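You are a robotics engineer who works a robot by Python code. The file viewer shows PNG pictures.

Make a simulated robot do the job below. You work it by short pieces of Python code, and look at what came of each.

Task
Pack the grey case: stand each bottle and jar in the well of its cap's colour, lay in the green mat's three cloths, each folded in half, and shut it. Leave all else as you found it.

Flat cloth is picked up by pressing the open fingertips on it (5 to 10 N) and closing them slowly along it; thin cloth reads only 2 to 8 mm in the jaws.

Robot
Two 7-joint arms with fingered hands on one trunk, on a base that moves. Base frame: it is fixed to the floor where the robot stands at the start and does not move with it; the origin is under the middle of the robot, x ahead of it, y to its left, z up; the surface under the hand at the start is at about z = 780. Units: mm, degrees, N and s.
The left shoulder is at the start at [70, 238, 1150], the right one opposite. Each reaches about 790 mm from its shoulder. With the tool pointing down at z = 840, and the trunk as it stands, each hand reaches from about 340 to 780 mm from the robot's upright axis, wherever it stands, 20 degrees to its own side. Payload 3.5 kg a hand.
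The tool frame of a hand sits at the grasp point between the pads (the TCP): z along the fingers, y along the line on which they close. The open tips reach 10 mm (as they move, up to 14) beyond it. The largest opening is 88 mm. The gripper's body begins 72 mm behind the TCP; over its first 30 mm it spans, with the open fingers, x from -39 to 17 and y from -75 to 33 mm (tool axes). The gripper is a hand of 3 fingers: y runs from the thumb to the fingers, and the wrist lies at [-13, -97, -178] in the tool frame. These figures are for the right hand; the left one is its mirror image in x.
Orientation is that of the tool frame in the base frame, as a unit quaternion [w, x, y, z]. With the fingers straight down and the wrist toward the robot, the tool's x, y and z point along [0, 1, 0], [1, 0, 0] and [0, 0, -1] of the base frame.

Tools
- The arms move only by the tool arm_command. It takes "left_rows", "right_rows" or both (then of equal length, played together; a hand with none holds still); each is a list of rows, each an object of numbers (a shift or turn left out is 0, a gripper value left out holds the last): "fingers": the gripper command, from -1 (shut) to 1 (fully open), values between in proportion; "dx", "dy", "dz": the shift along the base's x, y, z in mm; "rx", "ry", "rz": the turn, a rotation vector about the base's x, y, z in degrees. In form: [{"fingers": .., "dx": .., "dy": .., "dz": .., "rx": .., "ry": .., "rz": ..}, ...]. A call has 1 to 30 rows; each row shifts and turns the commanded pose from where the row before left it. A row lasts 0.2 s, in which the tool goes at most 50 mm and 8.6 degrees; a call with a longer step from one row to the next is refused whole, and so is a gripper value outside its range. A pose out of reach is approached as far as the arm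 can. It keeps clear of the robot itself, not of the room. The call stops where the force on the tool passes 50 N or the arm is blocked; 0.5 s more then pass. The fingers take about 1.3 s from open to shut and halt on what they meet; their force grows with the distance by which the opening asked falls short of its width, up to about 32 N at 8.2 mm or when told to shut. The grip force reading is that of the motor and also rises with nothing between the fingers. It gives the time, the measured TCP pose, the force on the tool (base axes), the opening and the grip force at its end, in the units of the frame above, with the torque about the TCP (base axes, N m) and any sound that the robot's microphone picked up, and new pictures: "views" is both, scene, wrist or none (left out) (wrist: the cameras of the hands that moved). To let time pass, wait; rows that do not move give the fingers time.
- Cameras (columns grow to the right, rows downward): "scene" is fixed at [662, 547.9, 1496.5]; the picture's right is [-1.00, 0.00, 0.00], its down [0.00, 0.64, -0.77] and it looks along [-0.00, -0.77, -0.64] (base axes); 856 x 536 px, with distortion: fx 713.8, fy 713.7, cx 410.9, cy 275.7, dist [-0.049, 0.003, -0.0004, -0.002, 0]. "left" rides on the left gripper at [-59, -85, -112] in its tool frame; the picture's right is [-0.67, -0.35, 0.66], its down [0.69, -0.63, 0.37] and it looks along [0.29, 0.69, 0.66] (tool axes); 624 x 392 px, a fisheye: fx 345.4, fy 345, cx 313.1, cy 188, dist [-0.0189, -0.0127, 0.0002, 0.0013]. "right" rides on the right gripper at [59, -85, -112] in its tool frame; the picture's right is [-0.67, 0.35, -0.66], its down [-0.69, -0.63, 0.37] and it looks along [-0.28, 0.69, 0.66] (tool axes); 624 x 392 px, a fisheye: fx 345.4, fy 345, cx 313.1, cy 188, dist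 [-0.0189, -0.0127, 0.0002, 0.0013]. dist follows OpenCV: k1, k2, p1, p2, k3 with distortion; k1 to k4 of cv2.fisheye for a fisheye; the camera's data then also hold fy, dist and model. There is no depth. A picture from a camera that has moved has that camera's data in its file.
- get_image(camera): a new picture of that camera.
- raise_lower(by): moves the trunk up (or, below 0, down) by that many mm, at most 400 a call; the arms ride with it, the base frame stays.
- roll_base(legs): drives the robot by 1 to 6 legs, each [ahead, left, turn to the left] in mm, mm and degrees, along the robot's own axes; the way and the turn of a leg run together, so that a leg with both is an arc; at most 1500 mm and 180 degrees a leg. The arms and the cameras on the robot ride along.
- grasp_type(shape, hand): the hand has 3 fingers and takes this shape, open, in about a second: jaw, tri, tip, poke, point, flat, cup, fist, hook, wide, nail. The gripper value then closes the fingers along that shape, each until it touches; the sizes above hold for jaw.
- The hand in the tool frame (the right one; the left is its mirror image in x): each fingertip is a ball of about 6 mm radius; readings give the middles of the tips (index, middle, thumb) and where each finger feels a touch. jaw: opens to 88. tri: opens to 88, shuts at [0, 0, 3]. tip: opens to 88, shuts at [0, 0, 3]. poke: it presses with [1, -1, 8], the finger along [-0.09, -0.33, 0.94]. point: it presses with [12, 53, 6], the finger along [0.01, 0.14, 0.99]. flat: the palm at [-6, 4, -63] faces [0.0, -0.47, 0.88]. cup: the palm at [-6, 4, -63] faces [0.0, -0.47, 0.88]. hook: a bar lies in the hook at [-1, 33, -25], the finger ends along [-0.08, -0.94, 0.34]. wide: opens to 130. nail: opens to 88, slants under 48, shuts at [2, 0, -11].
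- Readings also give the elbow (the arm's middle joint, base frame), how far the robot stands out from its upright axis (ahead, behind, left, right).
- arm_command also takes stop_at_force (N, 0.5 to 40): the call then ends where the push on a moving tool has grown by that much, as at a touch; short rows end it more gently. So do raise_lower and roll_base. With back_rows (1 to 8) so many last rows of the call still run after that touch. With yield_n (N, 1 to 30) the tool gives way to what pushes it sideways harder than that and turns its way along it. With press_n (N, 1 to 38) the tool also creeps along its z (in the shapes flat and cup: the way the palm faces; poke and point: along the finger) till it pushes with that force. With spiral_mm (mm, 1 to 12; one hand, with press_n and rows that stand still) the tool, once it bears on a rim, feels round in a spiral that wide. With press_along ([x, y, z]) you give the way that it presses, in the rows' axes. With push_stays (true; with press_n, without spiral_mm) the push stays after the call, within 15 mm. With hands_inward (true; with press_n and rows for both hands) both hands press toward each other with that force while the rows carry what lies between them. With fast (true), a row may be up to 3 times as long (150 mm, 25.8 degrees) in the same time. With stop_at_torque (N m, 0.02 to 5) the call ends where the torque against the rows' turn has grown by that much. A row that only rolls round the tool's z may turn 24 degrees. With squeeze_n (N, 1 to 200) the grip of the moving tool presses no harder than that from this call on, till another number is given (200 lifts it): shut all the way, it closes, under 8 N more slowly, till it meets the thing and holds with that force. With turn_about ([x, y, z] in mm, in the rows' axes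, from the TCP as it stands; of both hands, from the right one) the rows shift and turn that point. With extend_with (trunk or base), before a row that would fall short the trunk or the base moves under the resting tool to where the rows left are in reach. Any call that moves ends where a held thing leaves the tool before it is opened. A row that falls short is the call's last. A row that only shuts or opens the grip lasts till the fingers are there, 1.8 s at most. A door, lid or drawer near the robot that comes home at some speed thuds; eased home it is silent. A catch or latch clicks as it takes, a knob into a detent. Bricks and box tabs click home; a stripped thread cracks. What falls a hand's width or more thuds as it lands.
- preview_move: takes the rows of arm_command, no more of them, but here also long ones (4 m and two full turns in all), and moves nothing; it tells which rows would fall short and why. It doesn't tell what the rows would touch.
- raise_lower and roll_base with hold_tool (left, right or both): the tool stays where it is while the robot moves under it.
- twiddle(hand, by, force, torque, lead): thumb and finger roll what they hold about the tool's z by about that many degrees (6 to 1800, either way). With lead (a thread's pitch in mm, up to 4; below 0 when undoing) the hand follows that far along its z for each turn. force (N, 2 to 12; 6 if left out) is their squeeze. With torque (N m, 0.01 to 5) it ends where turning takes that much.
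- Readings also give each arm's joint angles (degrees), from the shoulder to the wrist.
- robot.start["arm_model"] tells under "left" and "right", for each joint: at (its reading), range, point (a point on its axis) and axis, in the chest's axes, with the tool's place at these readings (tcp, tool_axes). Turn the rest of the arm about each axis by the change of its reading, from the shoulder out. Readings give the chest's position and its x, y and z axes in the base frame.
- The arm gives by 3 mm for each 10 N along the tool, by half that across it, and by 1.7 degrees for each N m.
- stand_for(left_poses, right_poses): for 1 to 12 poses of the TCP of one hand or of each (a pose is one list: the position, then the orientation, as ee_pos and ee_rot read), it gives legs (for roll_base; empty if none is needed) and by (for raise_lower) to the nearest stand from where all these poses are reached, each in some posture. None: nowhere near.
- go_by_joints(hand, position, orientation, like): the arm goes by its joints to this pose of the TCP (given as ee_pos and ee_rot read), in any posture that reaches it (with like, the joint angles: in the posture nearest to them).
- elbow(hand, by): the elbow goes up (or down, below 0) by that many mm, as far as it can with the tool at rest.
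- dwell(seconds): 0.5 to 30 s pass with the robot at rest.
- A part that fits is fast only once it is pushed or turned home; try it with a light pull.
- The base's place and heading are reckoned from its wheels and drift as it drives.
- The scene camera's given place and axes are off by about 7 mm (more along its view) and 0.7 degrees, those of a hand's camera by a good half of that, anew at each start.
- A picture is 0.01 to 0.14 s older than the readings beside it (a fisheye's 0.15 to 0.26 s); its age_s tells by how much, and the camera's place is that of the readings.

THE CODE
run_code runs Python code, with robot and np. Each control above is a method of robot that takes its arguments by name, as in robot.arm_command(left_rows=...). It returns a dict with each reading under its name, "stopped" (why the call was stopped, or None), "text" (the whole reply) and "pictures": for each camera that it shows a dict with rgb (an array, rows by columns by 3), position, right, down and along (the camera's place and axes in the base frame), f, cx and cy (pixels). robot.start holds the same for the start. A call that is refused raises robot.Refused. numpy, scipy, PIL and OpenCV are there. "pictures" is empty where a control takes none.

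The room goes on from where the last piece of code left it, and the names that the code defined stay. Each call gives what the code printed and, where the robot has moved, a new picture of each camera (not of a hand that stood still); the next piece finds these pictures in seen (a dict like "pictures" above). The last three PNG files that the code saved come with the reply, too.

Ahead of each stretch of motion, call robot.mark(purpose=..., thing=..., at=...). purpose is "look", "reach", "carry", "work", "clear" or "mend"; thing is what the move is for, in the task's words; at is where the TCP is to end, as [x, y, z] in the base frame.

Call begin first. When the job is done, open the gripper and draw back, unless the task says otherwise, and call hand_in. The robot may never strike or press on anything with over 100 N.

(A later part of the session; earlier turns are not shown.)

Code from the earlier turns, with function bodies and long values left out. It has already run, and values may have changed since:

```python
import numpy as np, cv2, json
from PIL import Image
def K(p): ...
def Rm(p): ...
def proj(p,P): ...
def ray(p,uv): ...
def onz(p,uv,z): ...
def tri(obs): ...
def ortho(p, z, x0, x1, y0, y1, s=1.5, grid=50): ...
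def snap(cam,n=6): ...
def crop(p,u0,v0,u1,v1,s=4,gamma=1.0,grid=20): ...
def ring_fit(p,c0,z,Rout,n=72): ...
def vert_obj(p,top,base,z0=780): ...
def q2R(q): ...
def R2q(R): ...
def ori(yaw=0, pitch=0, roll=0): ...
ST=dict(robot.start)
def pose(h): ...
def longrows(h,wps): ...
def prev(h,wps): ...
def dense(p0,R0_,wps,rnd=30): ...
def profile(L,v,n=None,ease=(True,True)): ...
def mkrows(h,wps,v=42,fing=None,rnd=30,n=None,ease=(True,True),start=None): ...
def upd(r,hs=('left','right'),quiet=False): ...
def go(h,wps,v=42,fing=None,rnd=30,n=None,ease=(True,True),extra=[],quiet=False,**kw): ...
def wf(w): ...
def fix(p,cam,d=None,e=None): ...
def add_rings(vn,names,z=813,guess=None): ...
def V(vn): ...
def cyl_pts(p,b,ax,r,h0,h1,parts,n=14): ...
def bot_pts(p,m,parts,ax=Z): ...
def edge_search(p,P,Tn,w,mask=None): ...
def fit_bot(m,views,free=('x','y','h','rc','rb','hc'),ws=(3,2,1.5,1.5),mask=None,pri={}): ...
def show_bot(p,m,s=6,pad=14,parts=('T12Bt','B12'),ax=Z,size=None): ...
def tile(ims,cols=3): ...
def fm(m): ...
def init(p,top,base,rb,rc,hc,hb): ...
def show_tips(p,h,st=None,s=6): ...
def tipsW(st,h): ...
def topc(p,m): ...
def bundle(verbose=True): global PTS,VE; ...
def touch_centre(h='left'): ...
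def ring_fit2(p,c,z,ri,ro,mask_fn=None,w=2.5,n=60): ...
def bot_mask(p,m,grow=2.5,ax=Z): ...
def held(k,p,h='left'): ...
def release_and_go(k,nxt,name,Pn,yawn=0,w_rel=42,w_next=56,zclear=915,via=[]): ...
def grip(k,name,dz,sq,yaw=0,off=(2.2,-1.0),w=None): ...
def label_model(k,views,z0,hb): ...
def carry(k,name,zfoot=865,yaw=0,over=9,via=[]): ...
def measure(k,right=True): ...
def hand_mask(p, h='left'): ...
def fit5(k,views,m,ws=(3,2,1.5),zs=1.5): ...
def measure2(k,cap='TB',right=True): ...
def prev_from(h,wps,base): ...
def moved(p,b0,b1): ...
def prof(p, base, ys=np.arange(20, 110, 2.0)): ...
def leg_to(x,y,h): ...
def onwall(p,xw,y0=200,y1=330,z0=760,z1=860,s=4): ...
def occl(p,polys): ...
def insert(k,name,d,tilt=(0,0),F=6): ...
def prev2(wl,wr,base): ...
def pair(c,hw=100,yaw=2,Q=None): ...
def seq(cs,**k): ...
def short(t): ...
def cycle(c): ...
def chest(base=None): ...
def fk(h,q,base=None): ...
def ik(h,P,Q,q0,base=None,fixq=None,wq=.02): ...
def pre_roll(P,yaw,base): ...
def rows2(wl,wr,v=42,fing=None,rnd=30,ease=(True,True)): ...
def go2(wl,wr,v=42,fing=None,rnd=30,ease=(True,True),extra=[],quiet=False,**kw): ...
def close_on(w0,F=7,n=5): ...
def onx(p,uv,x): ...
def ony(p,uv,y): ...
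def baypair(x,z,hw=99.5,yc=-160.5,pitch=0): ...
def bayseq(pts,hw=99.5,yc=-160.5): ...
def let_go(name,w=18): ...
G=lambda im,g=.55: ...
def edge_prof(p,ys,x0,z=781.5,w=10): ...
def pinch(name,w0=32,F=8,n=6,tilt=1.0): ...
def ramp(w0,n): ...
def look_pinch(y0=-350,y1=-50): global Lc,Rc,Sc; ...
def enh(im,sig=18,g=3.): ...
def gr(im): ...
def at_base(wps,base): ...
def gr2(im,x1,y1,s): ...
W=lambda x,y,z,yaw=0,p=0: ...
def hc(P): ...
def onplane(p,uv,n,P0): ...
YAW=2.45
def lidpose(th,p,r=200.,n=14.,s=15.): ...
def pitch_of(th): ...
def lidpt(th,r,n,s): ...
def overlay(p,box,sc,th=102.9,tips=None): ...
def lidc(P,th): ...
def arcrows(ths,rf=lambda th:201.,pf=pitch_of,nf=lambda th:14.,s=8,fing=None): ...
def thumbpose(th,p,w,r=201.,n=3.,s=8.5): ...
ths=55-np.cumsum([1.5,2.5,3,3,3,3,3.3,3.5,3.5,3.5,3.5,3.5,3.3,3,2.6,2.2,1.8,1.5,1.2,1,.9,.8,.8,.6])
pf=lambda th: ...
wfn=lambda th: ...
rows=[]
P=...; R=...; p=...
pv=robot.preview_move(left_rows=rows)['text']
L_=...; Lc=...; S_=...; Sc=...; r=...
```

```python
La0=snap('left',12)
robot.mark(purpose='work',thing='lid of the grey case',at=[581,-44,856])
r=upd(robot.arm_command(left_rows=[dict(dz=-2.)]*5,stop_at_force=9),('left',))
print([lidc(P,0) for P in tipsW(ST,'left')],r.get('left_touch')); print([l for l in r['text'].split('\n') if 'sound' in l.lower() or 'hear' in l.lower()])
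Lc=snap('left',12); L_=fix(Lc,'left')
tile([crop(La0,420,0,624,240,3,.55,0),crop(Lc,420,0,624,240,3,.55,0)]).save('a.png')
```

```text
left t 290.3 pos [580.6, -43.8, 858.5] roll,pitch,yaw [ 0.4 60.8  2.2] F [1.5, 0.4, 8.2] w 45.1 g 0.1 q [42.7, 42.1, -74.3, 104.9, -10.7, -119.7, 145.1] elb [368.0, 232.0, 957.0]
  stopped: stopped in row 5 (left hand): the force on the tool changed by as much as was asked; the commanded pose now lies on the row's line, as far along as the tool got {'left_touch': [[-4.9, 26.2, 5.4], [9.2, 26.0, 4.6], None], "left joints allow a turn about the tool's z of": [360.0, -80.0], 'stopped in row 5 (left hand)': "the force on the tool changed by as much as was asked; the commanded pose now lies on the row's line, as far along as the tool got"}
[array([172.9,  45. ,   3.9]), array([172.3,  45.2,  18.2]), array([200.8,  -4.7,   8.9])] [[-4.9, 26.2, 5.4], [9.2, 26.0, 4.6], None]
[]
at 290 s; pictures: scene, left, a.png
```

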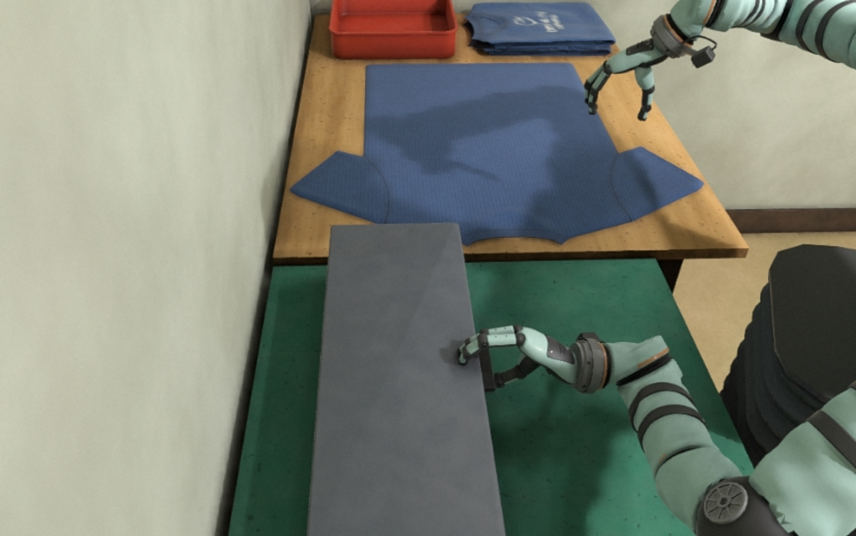

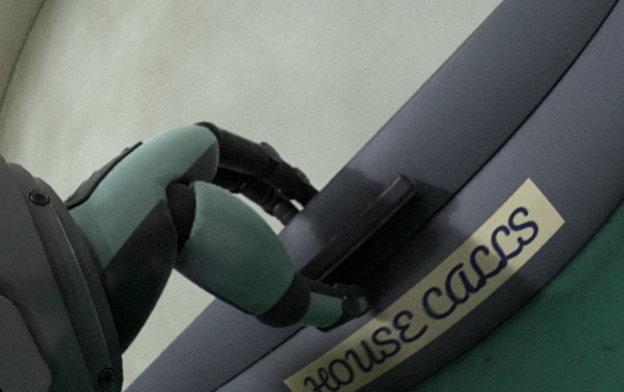

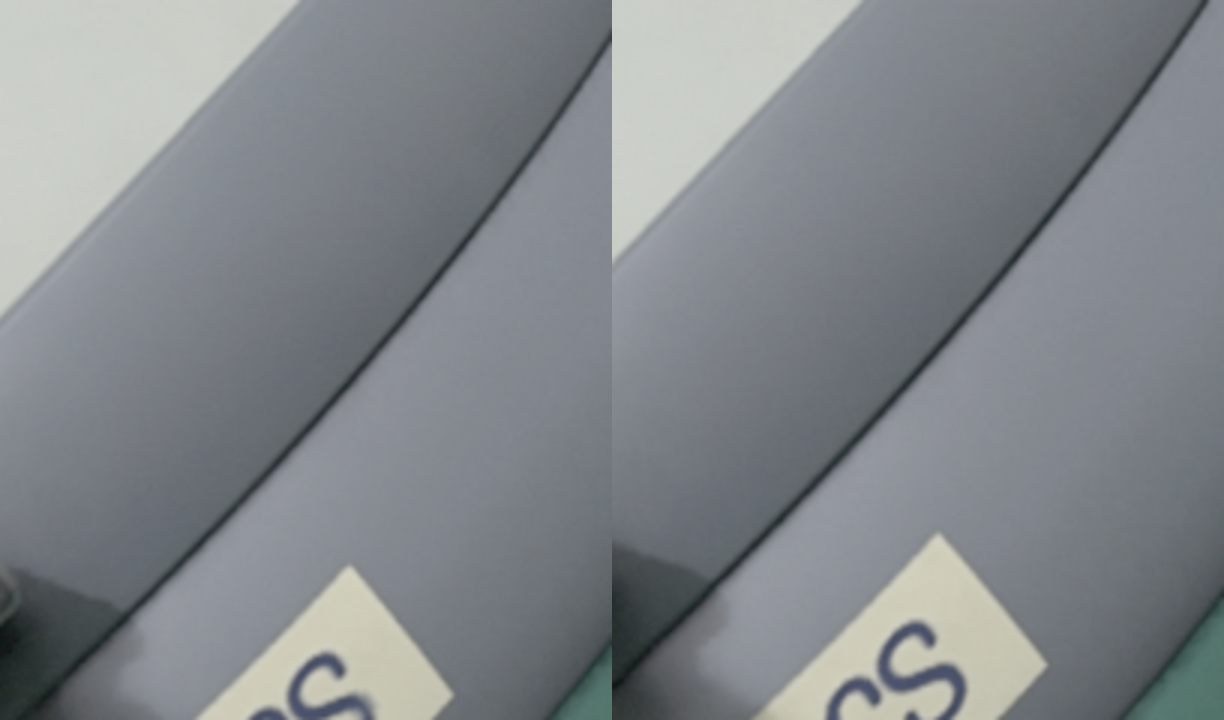

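```python
wl=[(np.array([578,-44,863.5]),ori(YAW,60)),(np.array([545,-44,865.]),ori(YAW,58)),(np.array([505,-10,930.]),ori(-5,35)),(np.array([495,30,985.]),ori(-10,15))]
pv=robot.preview_move(left_rows=longrows('left',wl))['text']; print(pv)
robot.mark(purpose='clear',thing='lid of the grey case',at=[495,30,985])
if pv.startswith('every row'):
    r=go('left',wl[:2],v=12,rnd=4,ease=(True,False))
    r=go('left',wl[2:],v=38,rnd=40,fing=1.,ease=(False,True))
Lc,Rc,Sc=snap('left',8),snap('right',8),snap('scene',8)
tile([Image.fromarray(robot.start['pictures']['scene']['rgb']),Image.fromarray(Sc['rgb'])],1).save('a.png')
```

```text
left hand would fall short: row 4 (row 4: joint 4 at its end (1 is at the shoulder); short by 54.0 mm and 17.0 degrees; another posture of the arm reaches the last pose; with extend_with the robot looks for a place from which the rows are in reach)
left fingertips at the last pose, as now bent (base frame): [[523.0, 20.0, 986.0], [525.0, 34.0, 986.0], [469.0, 34.0, 973.0]]
at 290 s; pictures: scene, a.png
```

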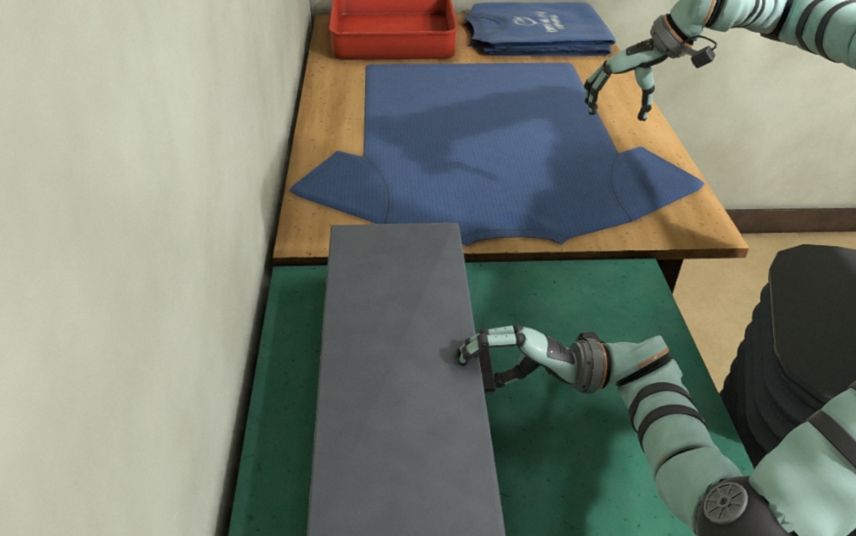

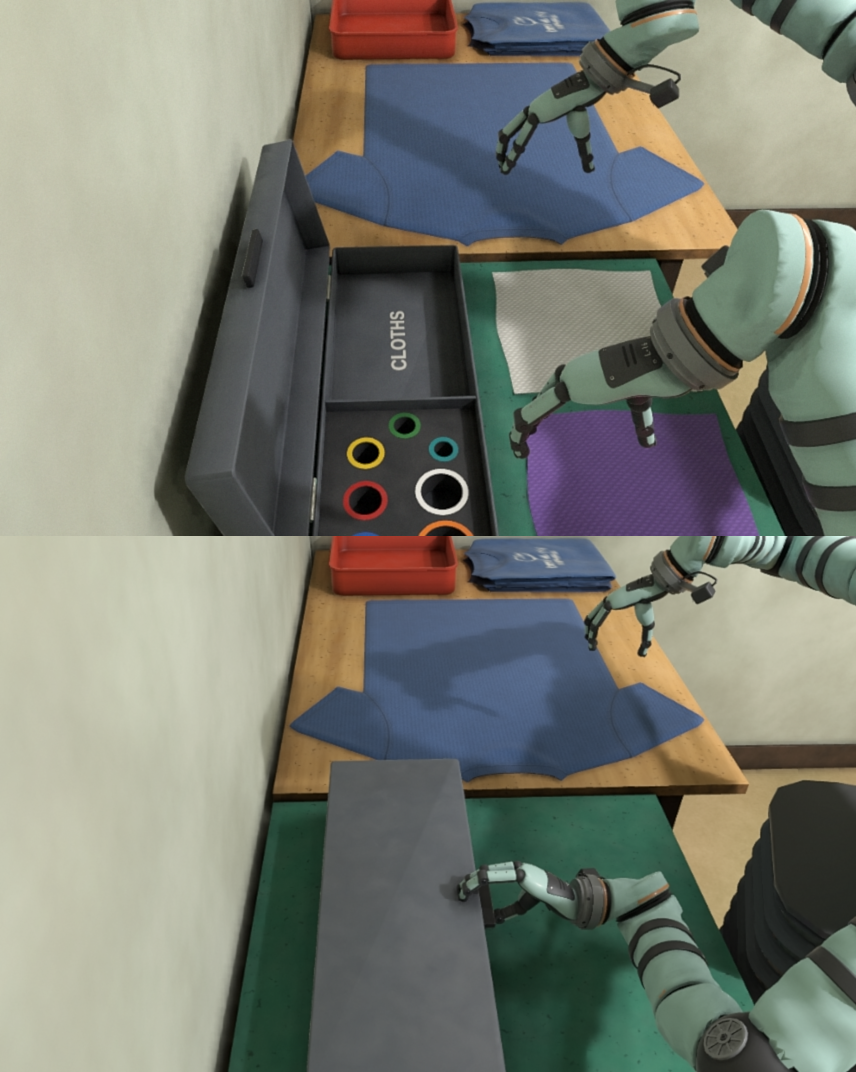

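```python
head=[(np.array([578,-44,863.5]),ori(YAW,60)),(np.array([545,-44,865.]),ori(YAW,58))]
for tail in ([(np.array([522,-44,920.]),ori(-3,32)),(np.array([510,-50,985.]),ori(-10,5))],
             [(np.array([530,-44,920.]),ori(0,35)),(np.array([535,-50,990.]),ori(-5,10))],
             [(np.array([535,-44,920.]),ori(2,40)),(np.array([560,-50,1000.]),ori(0,20))]):
    pv=robot.preview_move(left_rows=longrows('left',head+tail))['text']; print(pv[:120])
    if pv.startswith('every row'): break
if pv.startswith('every row'):
    robot.mark(purpose='clear',thing='lid of the grey case',at=[float(x) for x in tail[-1][0]])
    a=mkrows('left',head,v=12,rnd=4,ease=(True,False))
    b=mkrows('left',tail,v=38,rnd=40,fing=1.,ease=(False,True),start=head[-1])
    r=upd(robot.arm_command(left_rows=a+b),('left','right'))
Lc,Rc,Sc=snap('left',8),snap('right',8),snap('scene',8)
Image.fromarray(Sc['rgb']).resize((1284,804),Image.BICUBIC).save('a.png')
```

```text
every row is in reach
left fingertips at the last pose, as now bent (base frame): [[538.0, -60.0, 981.0], [540.0, -46.0,
left t 293.6 pos [510.5, -50.1, 982.5] roll,pitch,yaw [ -0.1   4.2 -10.1] F [0.8, 0.8, -0.1] w 82.5 g 0.1 q [51.3, 47.1, -31.2, 132.2, 89.7, -142.8, 124.3] elb [409.0, 236.0, 1019.0]
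right t 293.6 pos [347.7, -439.5, 999.6] roll,pitch,yaw [ -0.   -0.2 -18.6] F [-1.5, 2.8, -1.8] w 61.0 g 0.1 q [44.7, 73.1, -23.0, 136.7, 93.1, -110.1, 98.5] elb [49.0, -609.0, 1099.0]
  stopped: None {"left joints allow a turn about the tool's z of": [150.0, -20.0]}
at 294 s; pictures: scene, left, a.png
```

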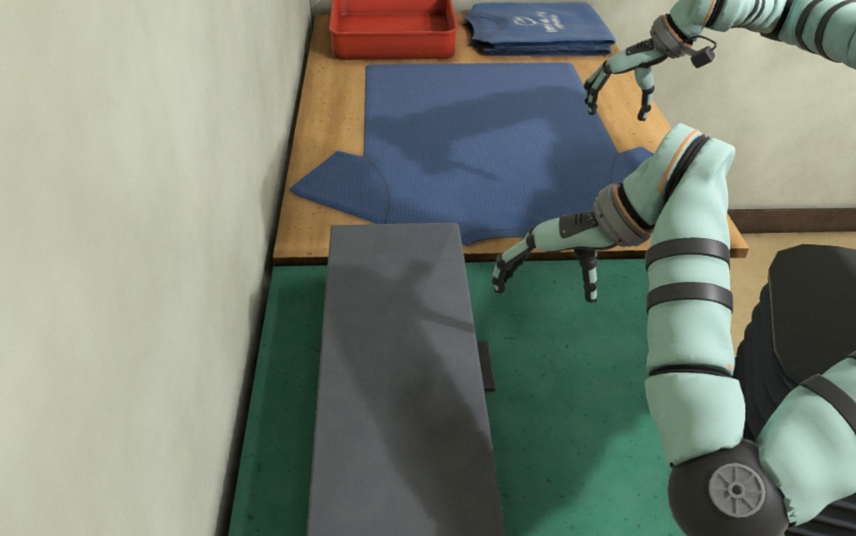

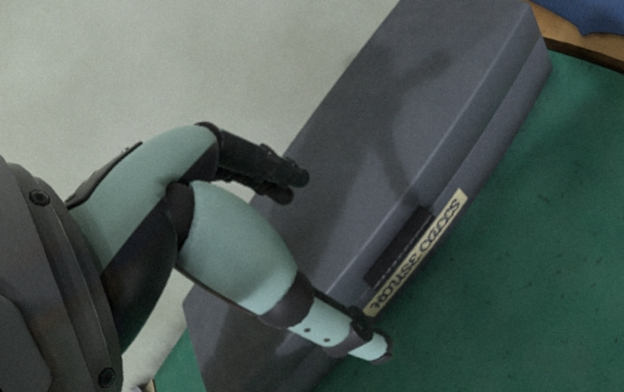

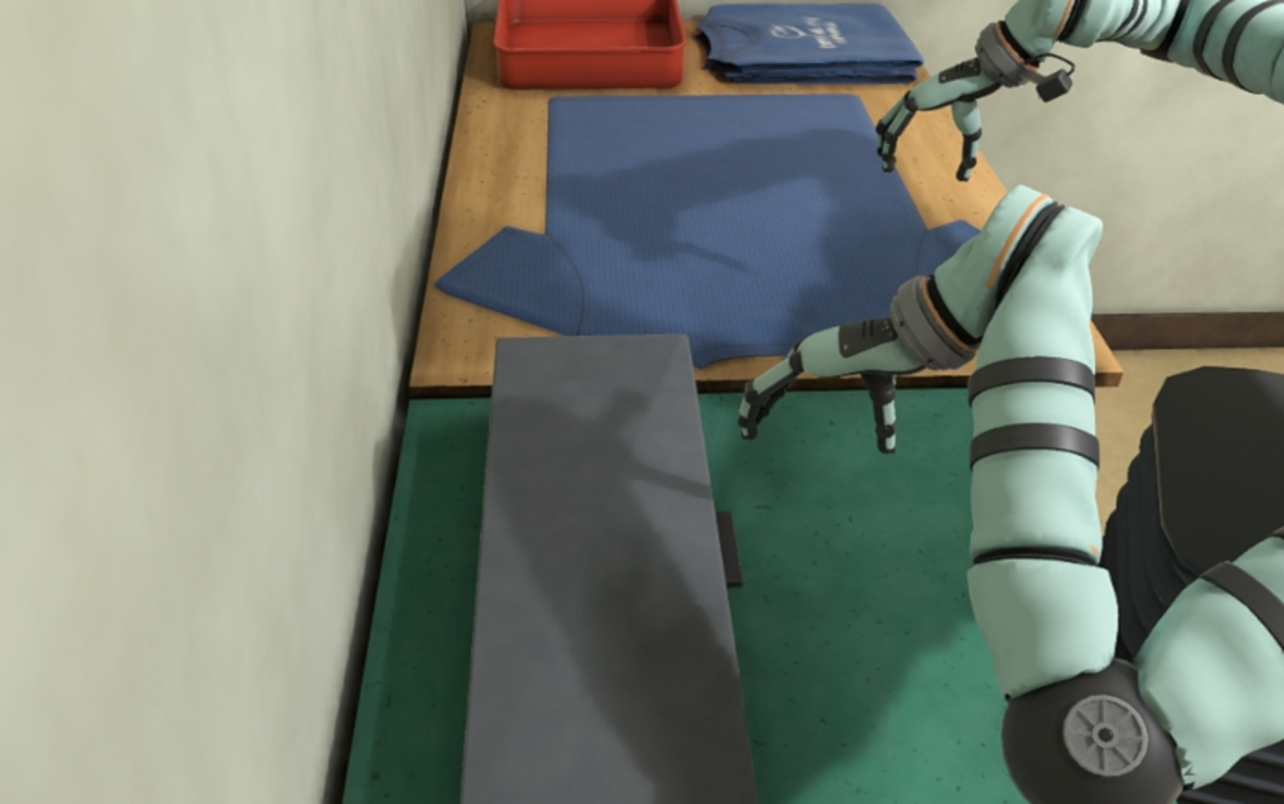

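Request:
hand_in()

```text
Handed in.
```

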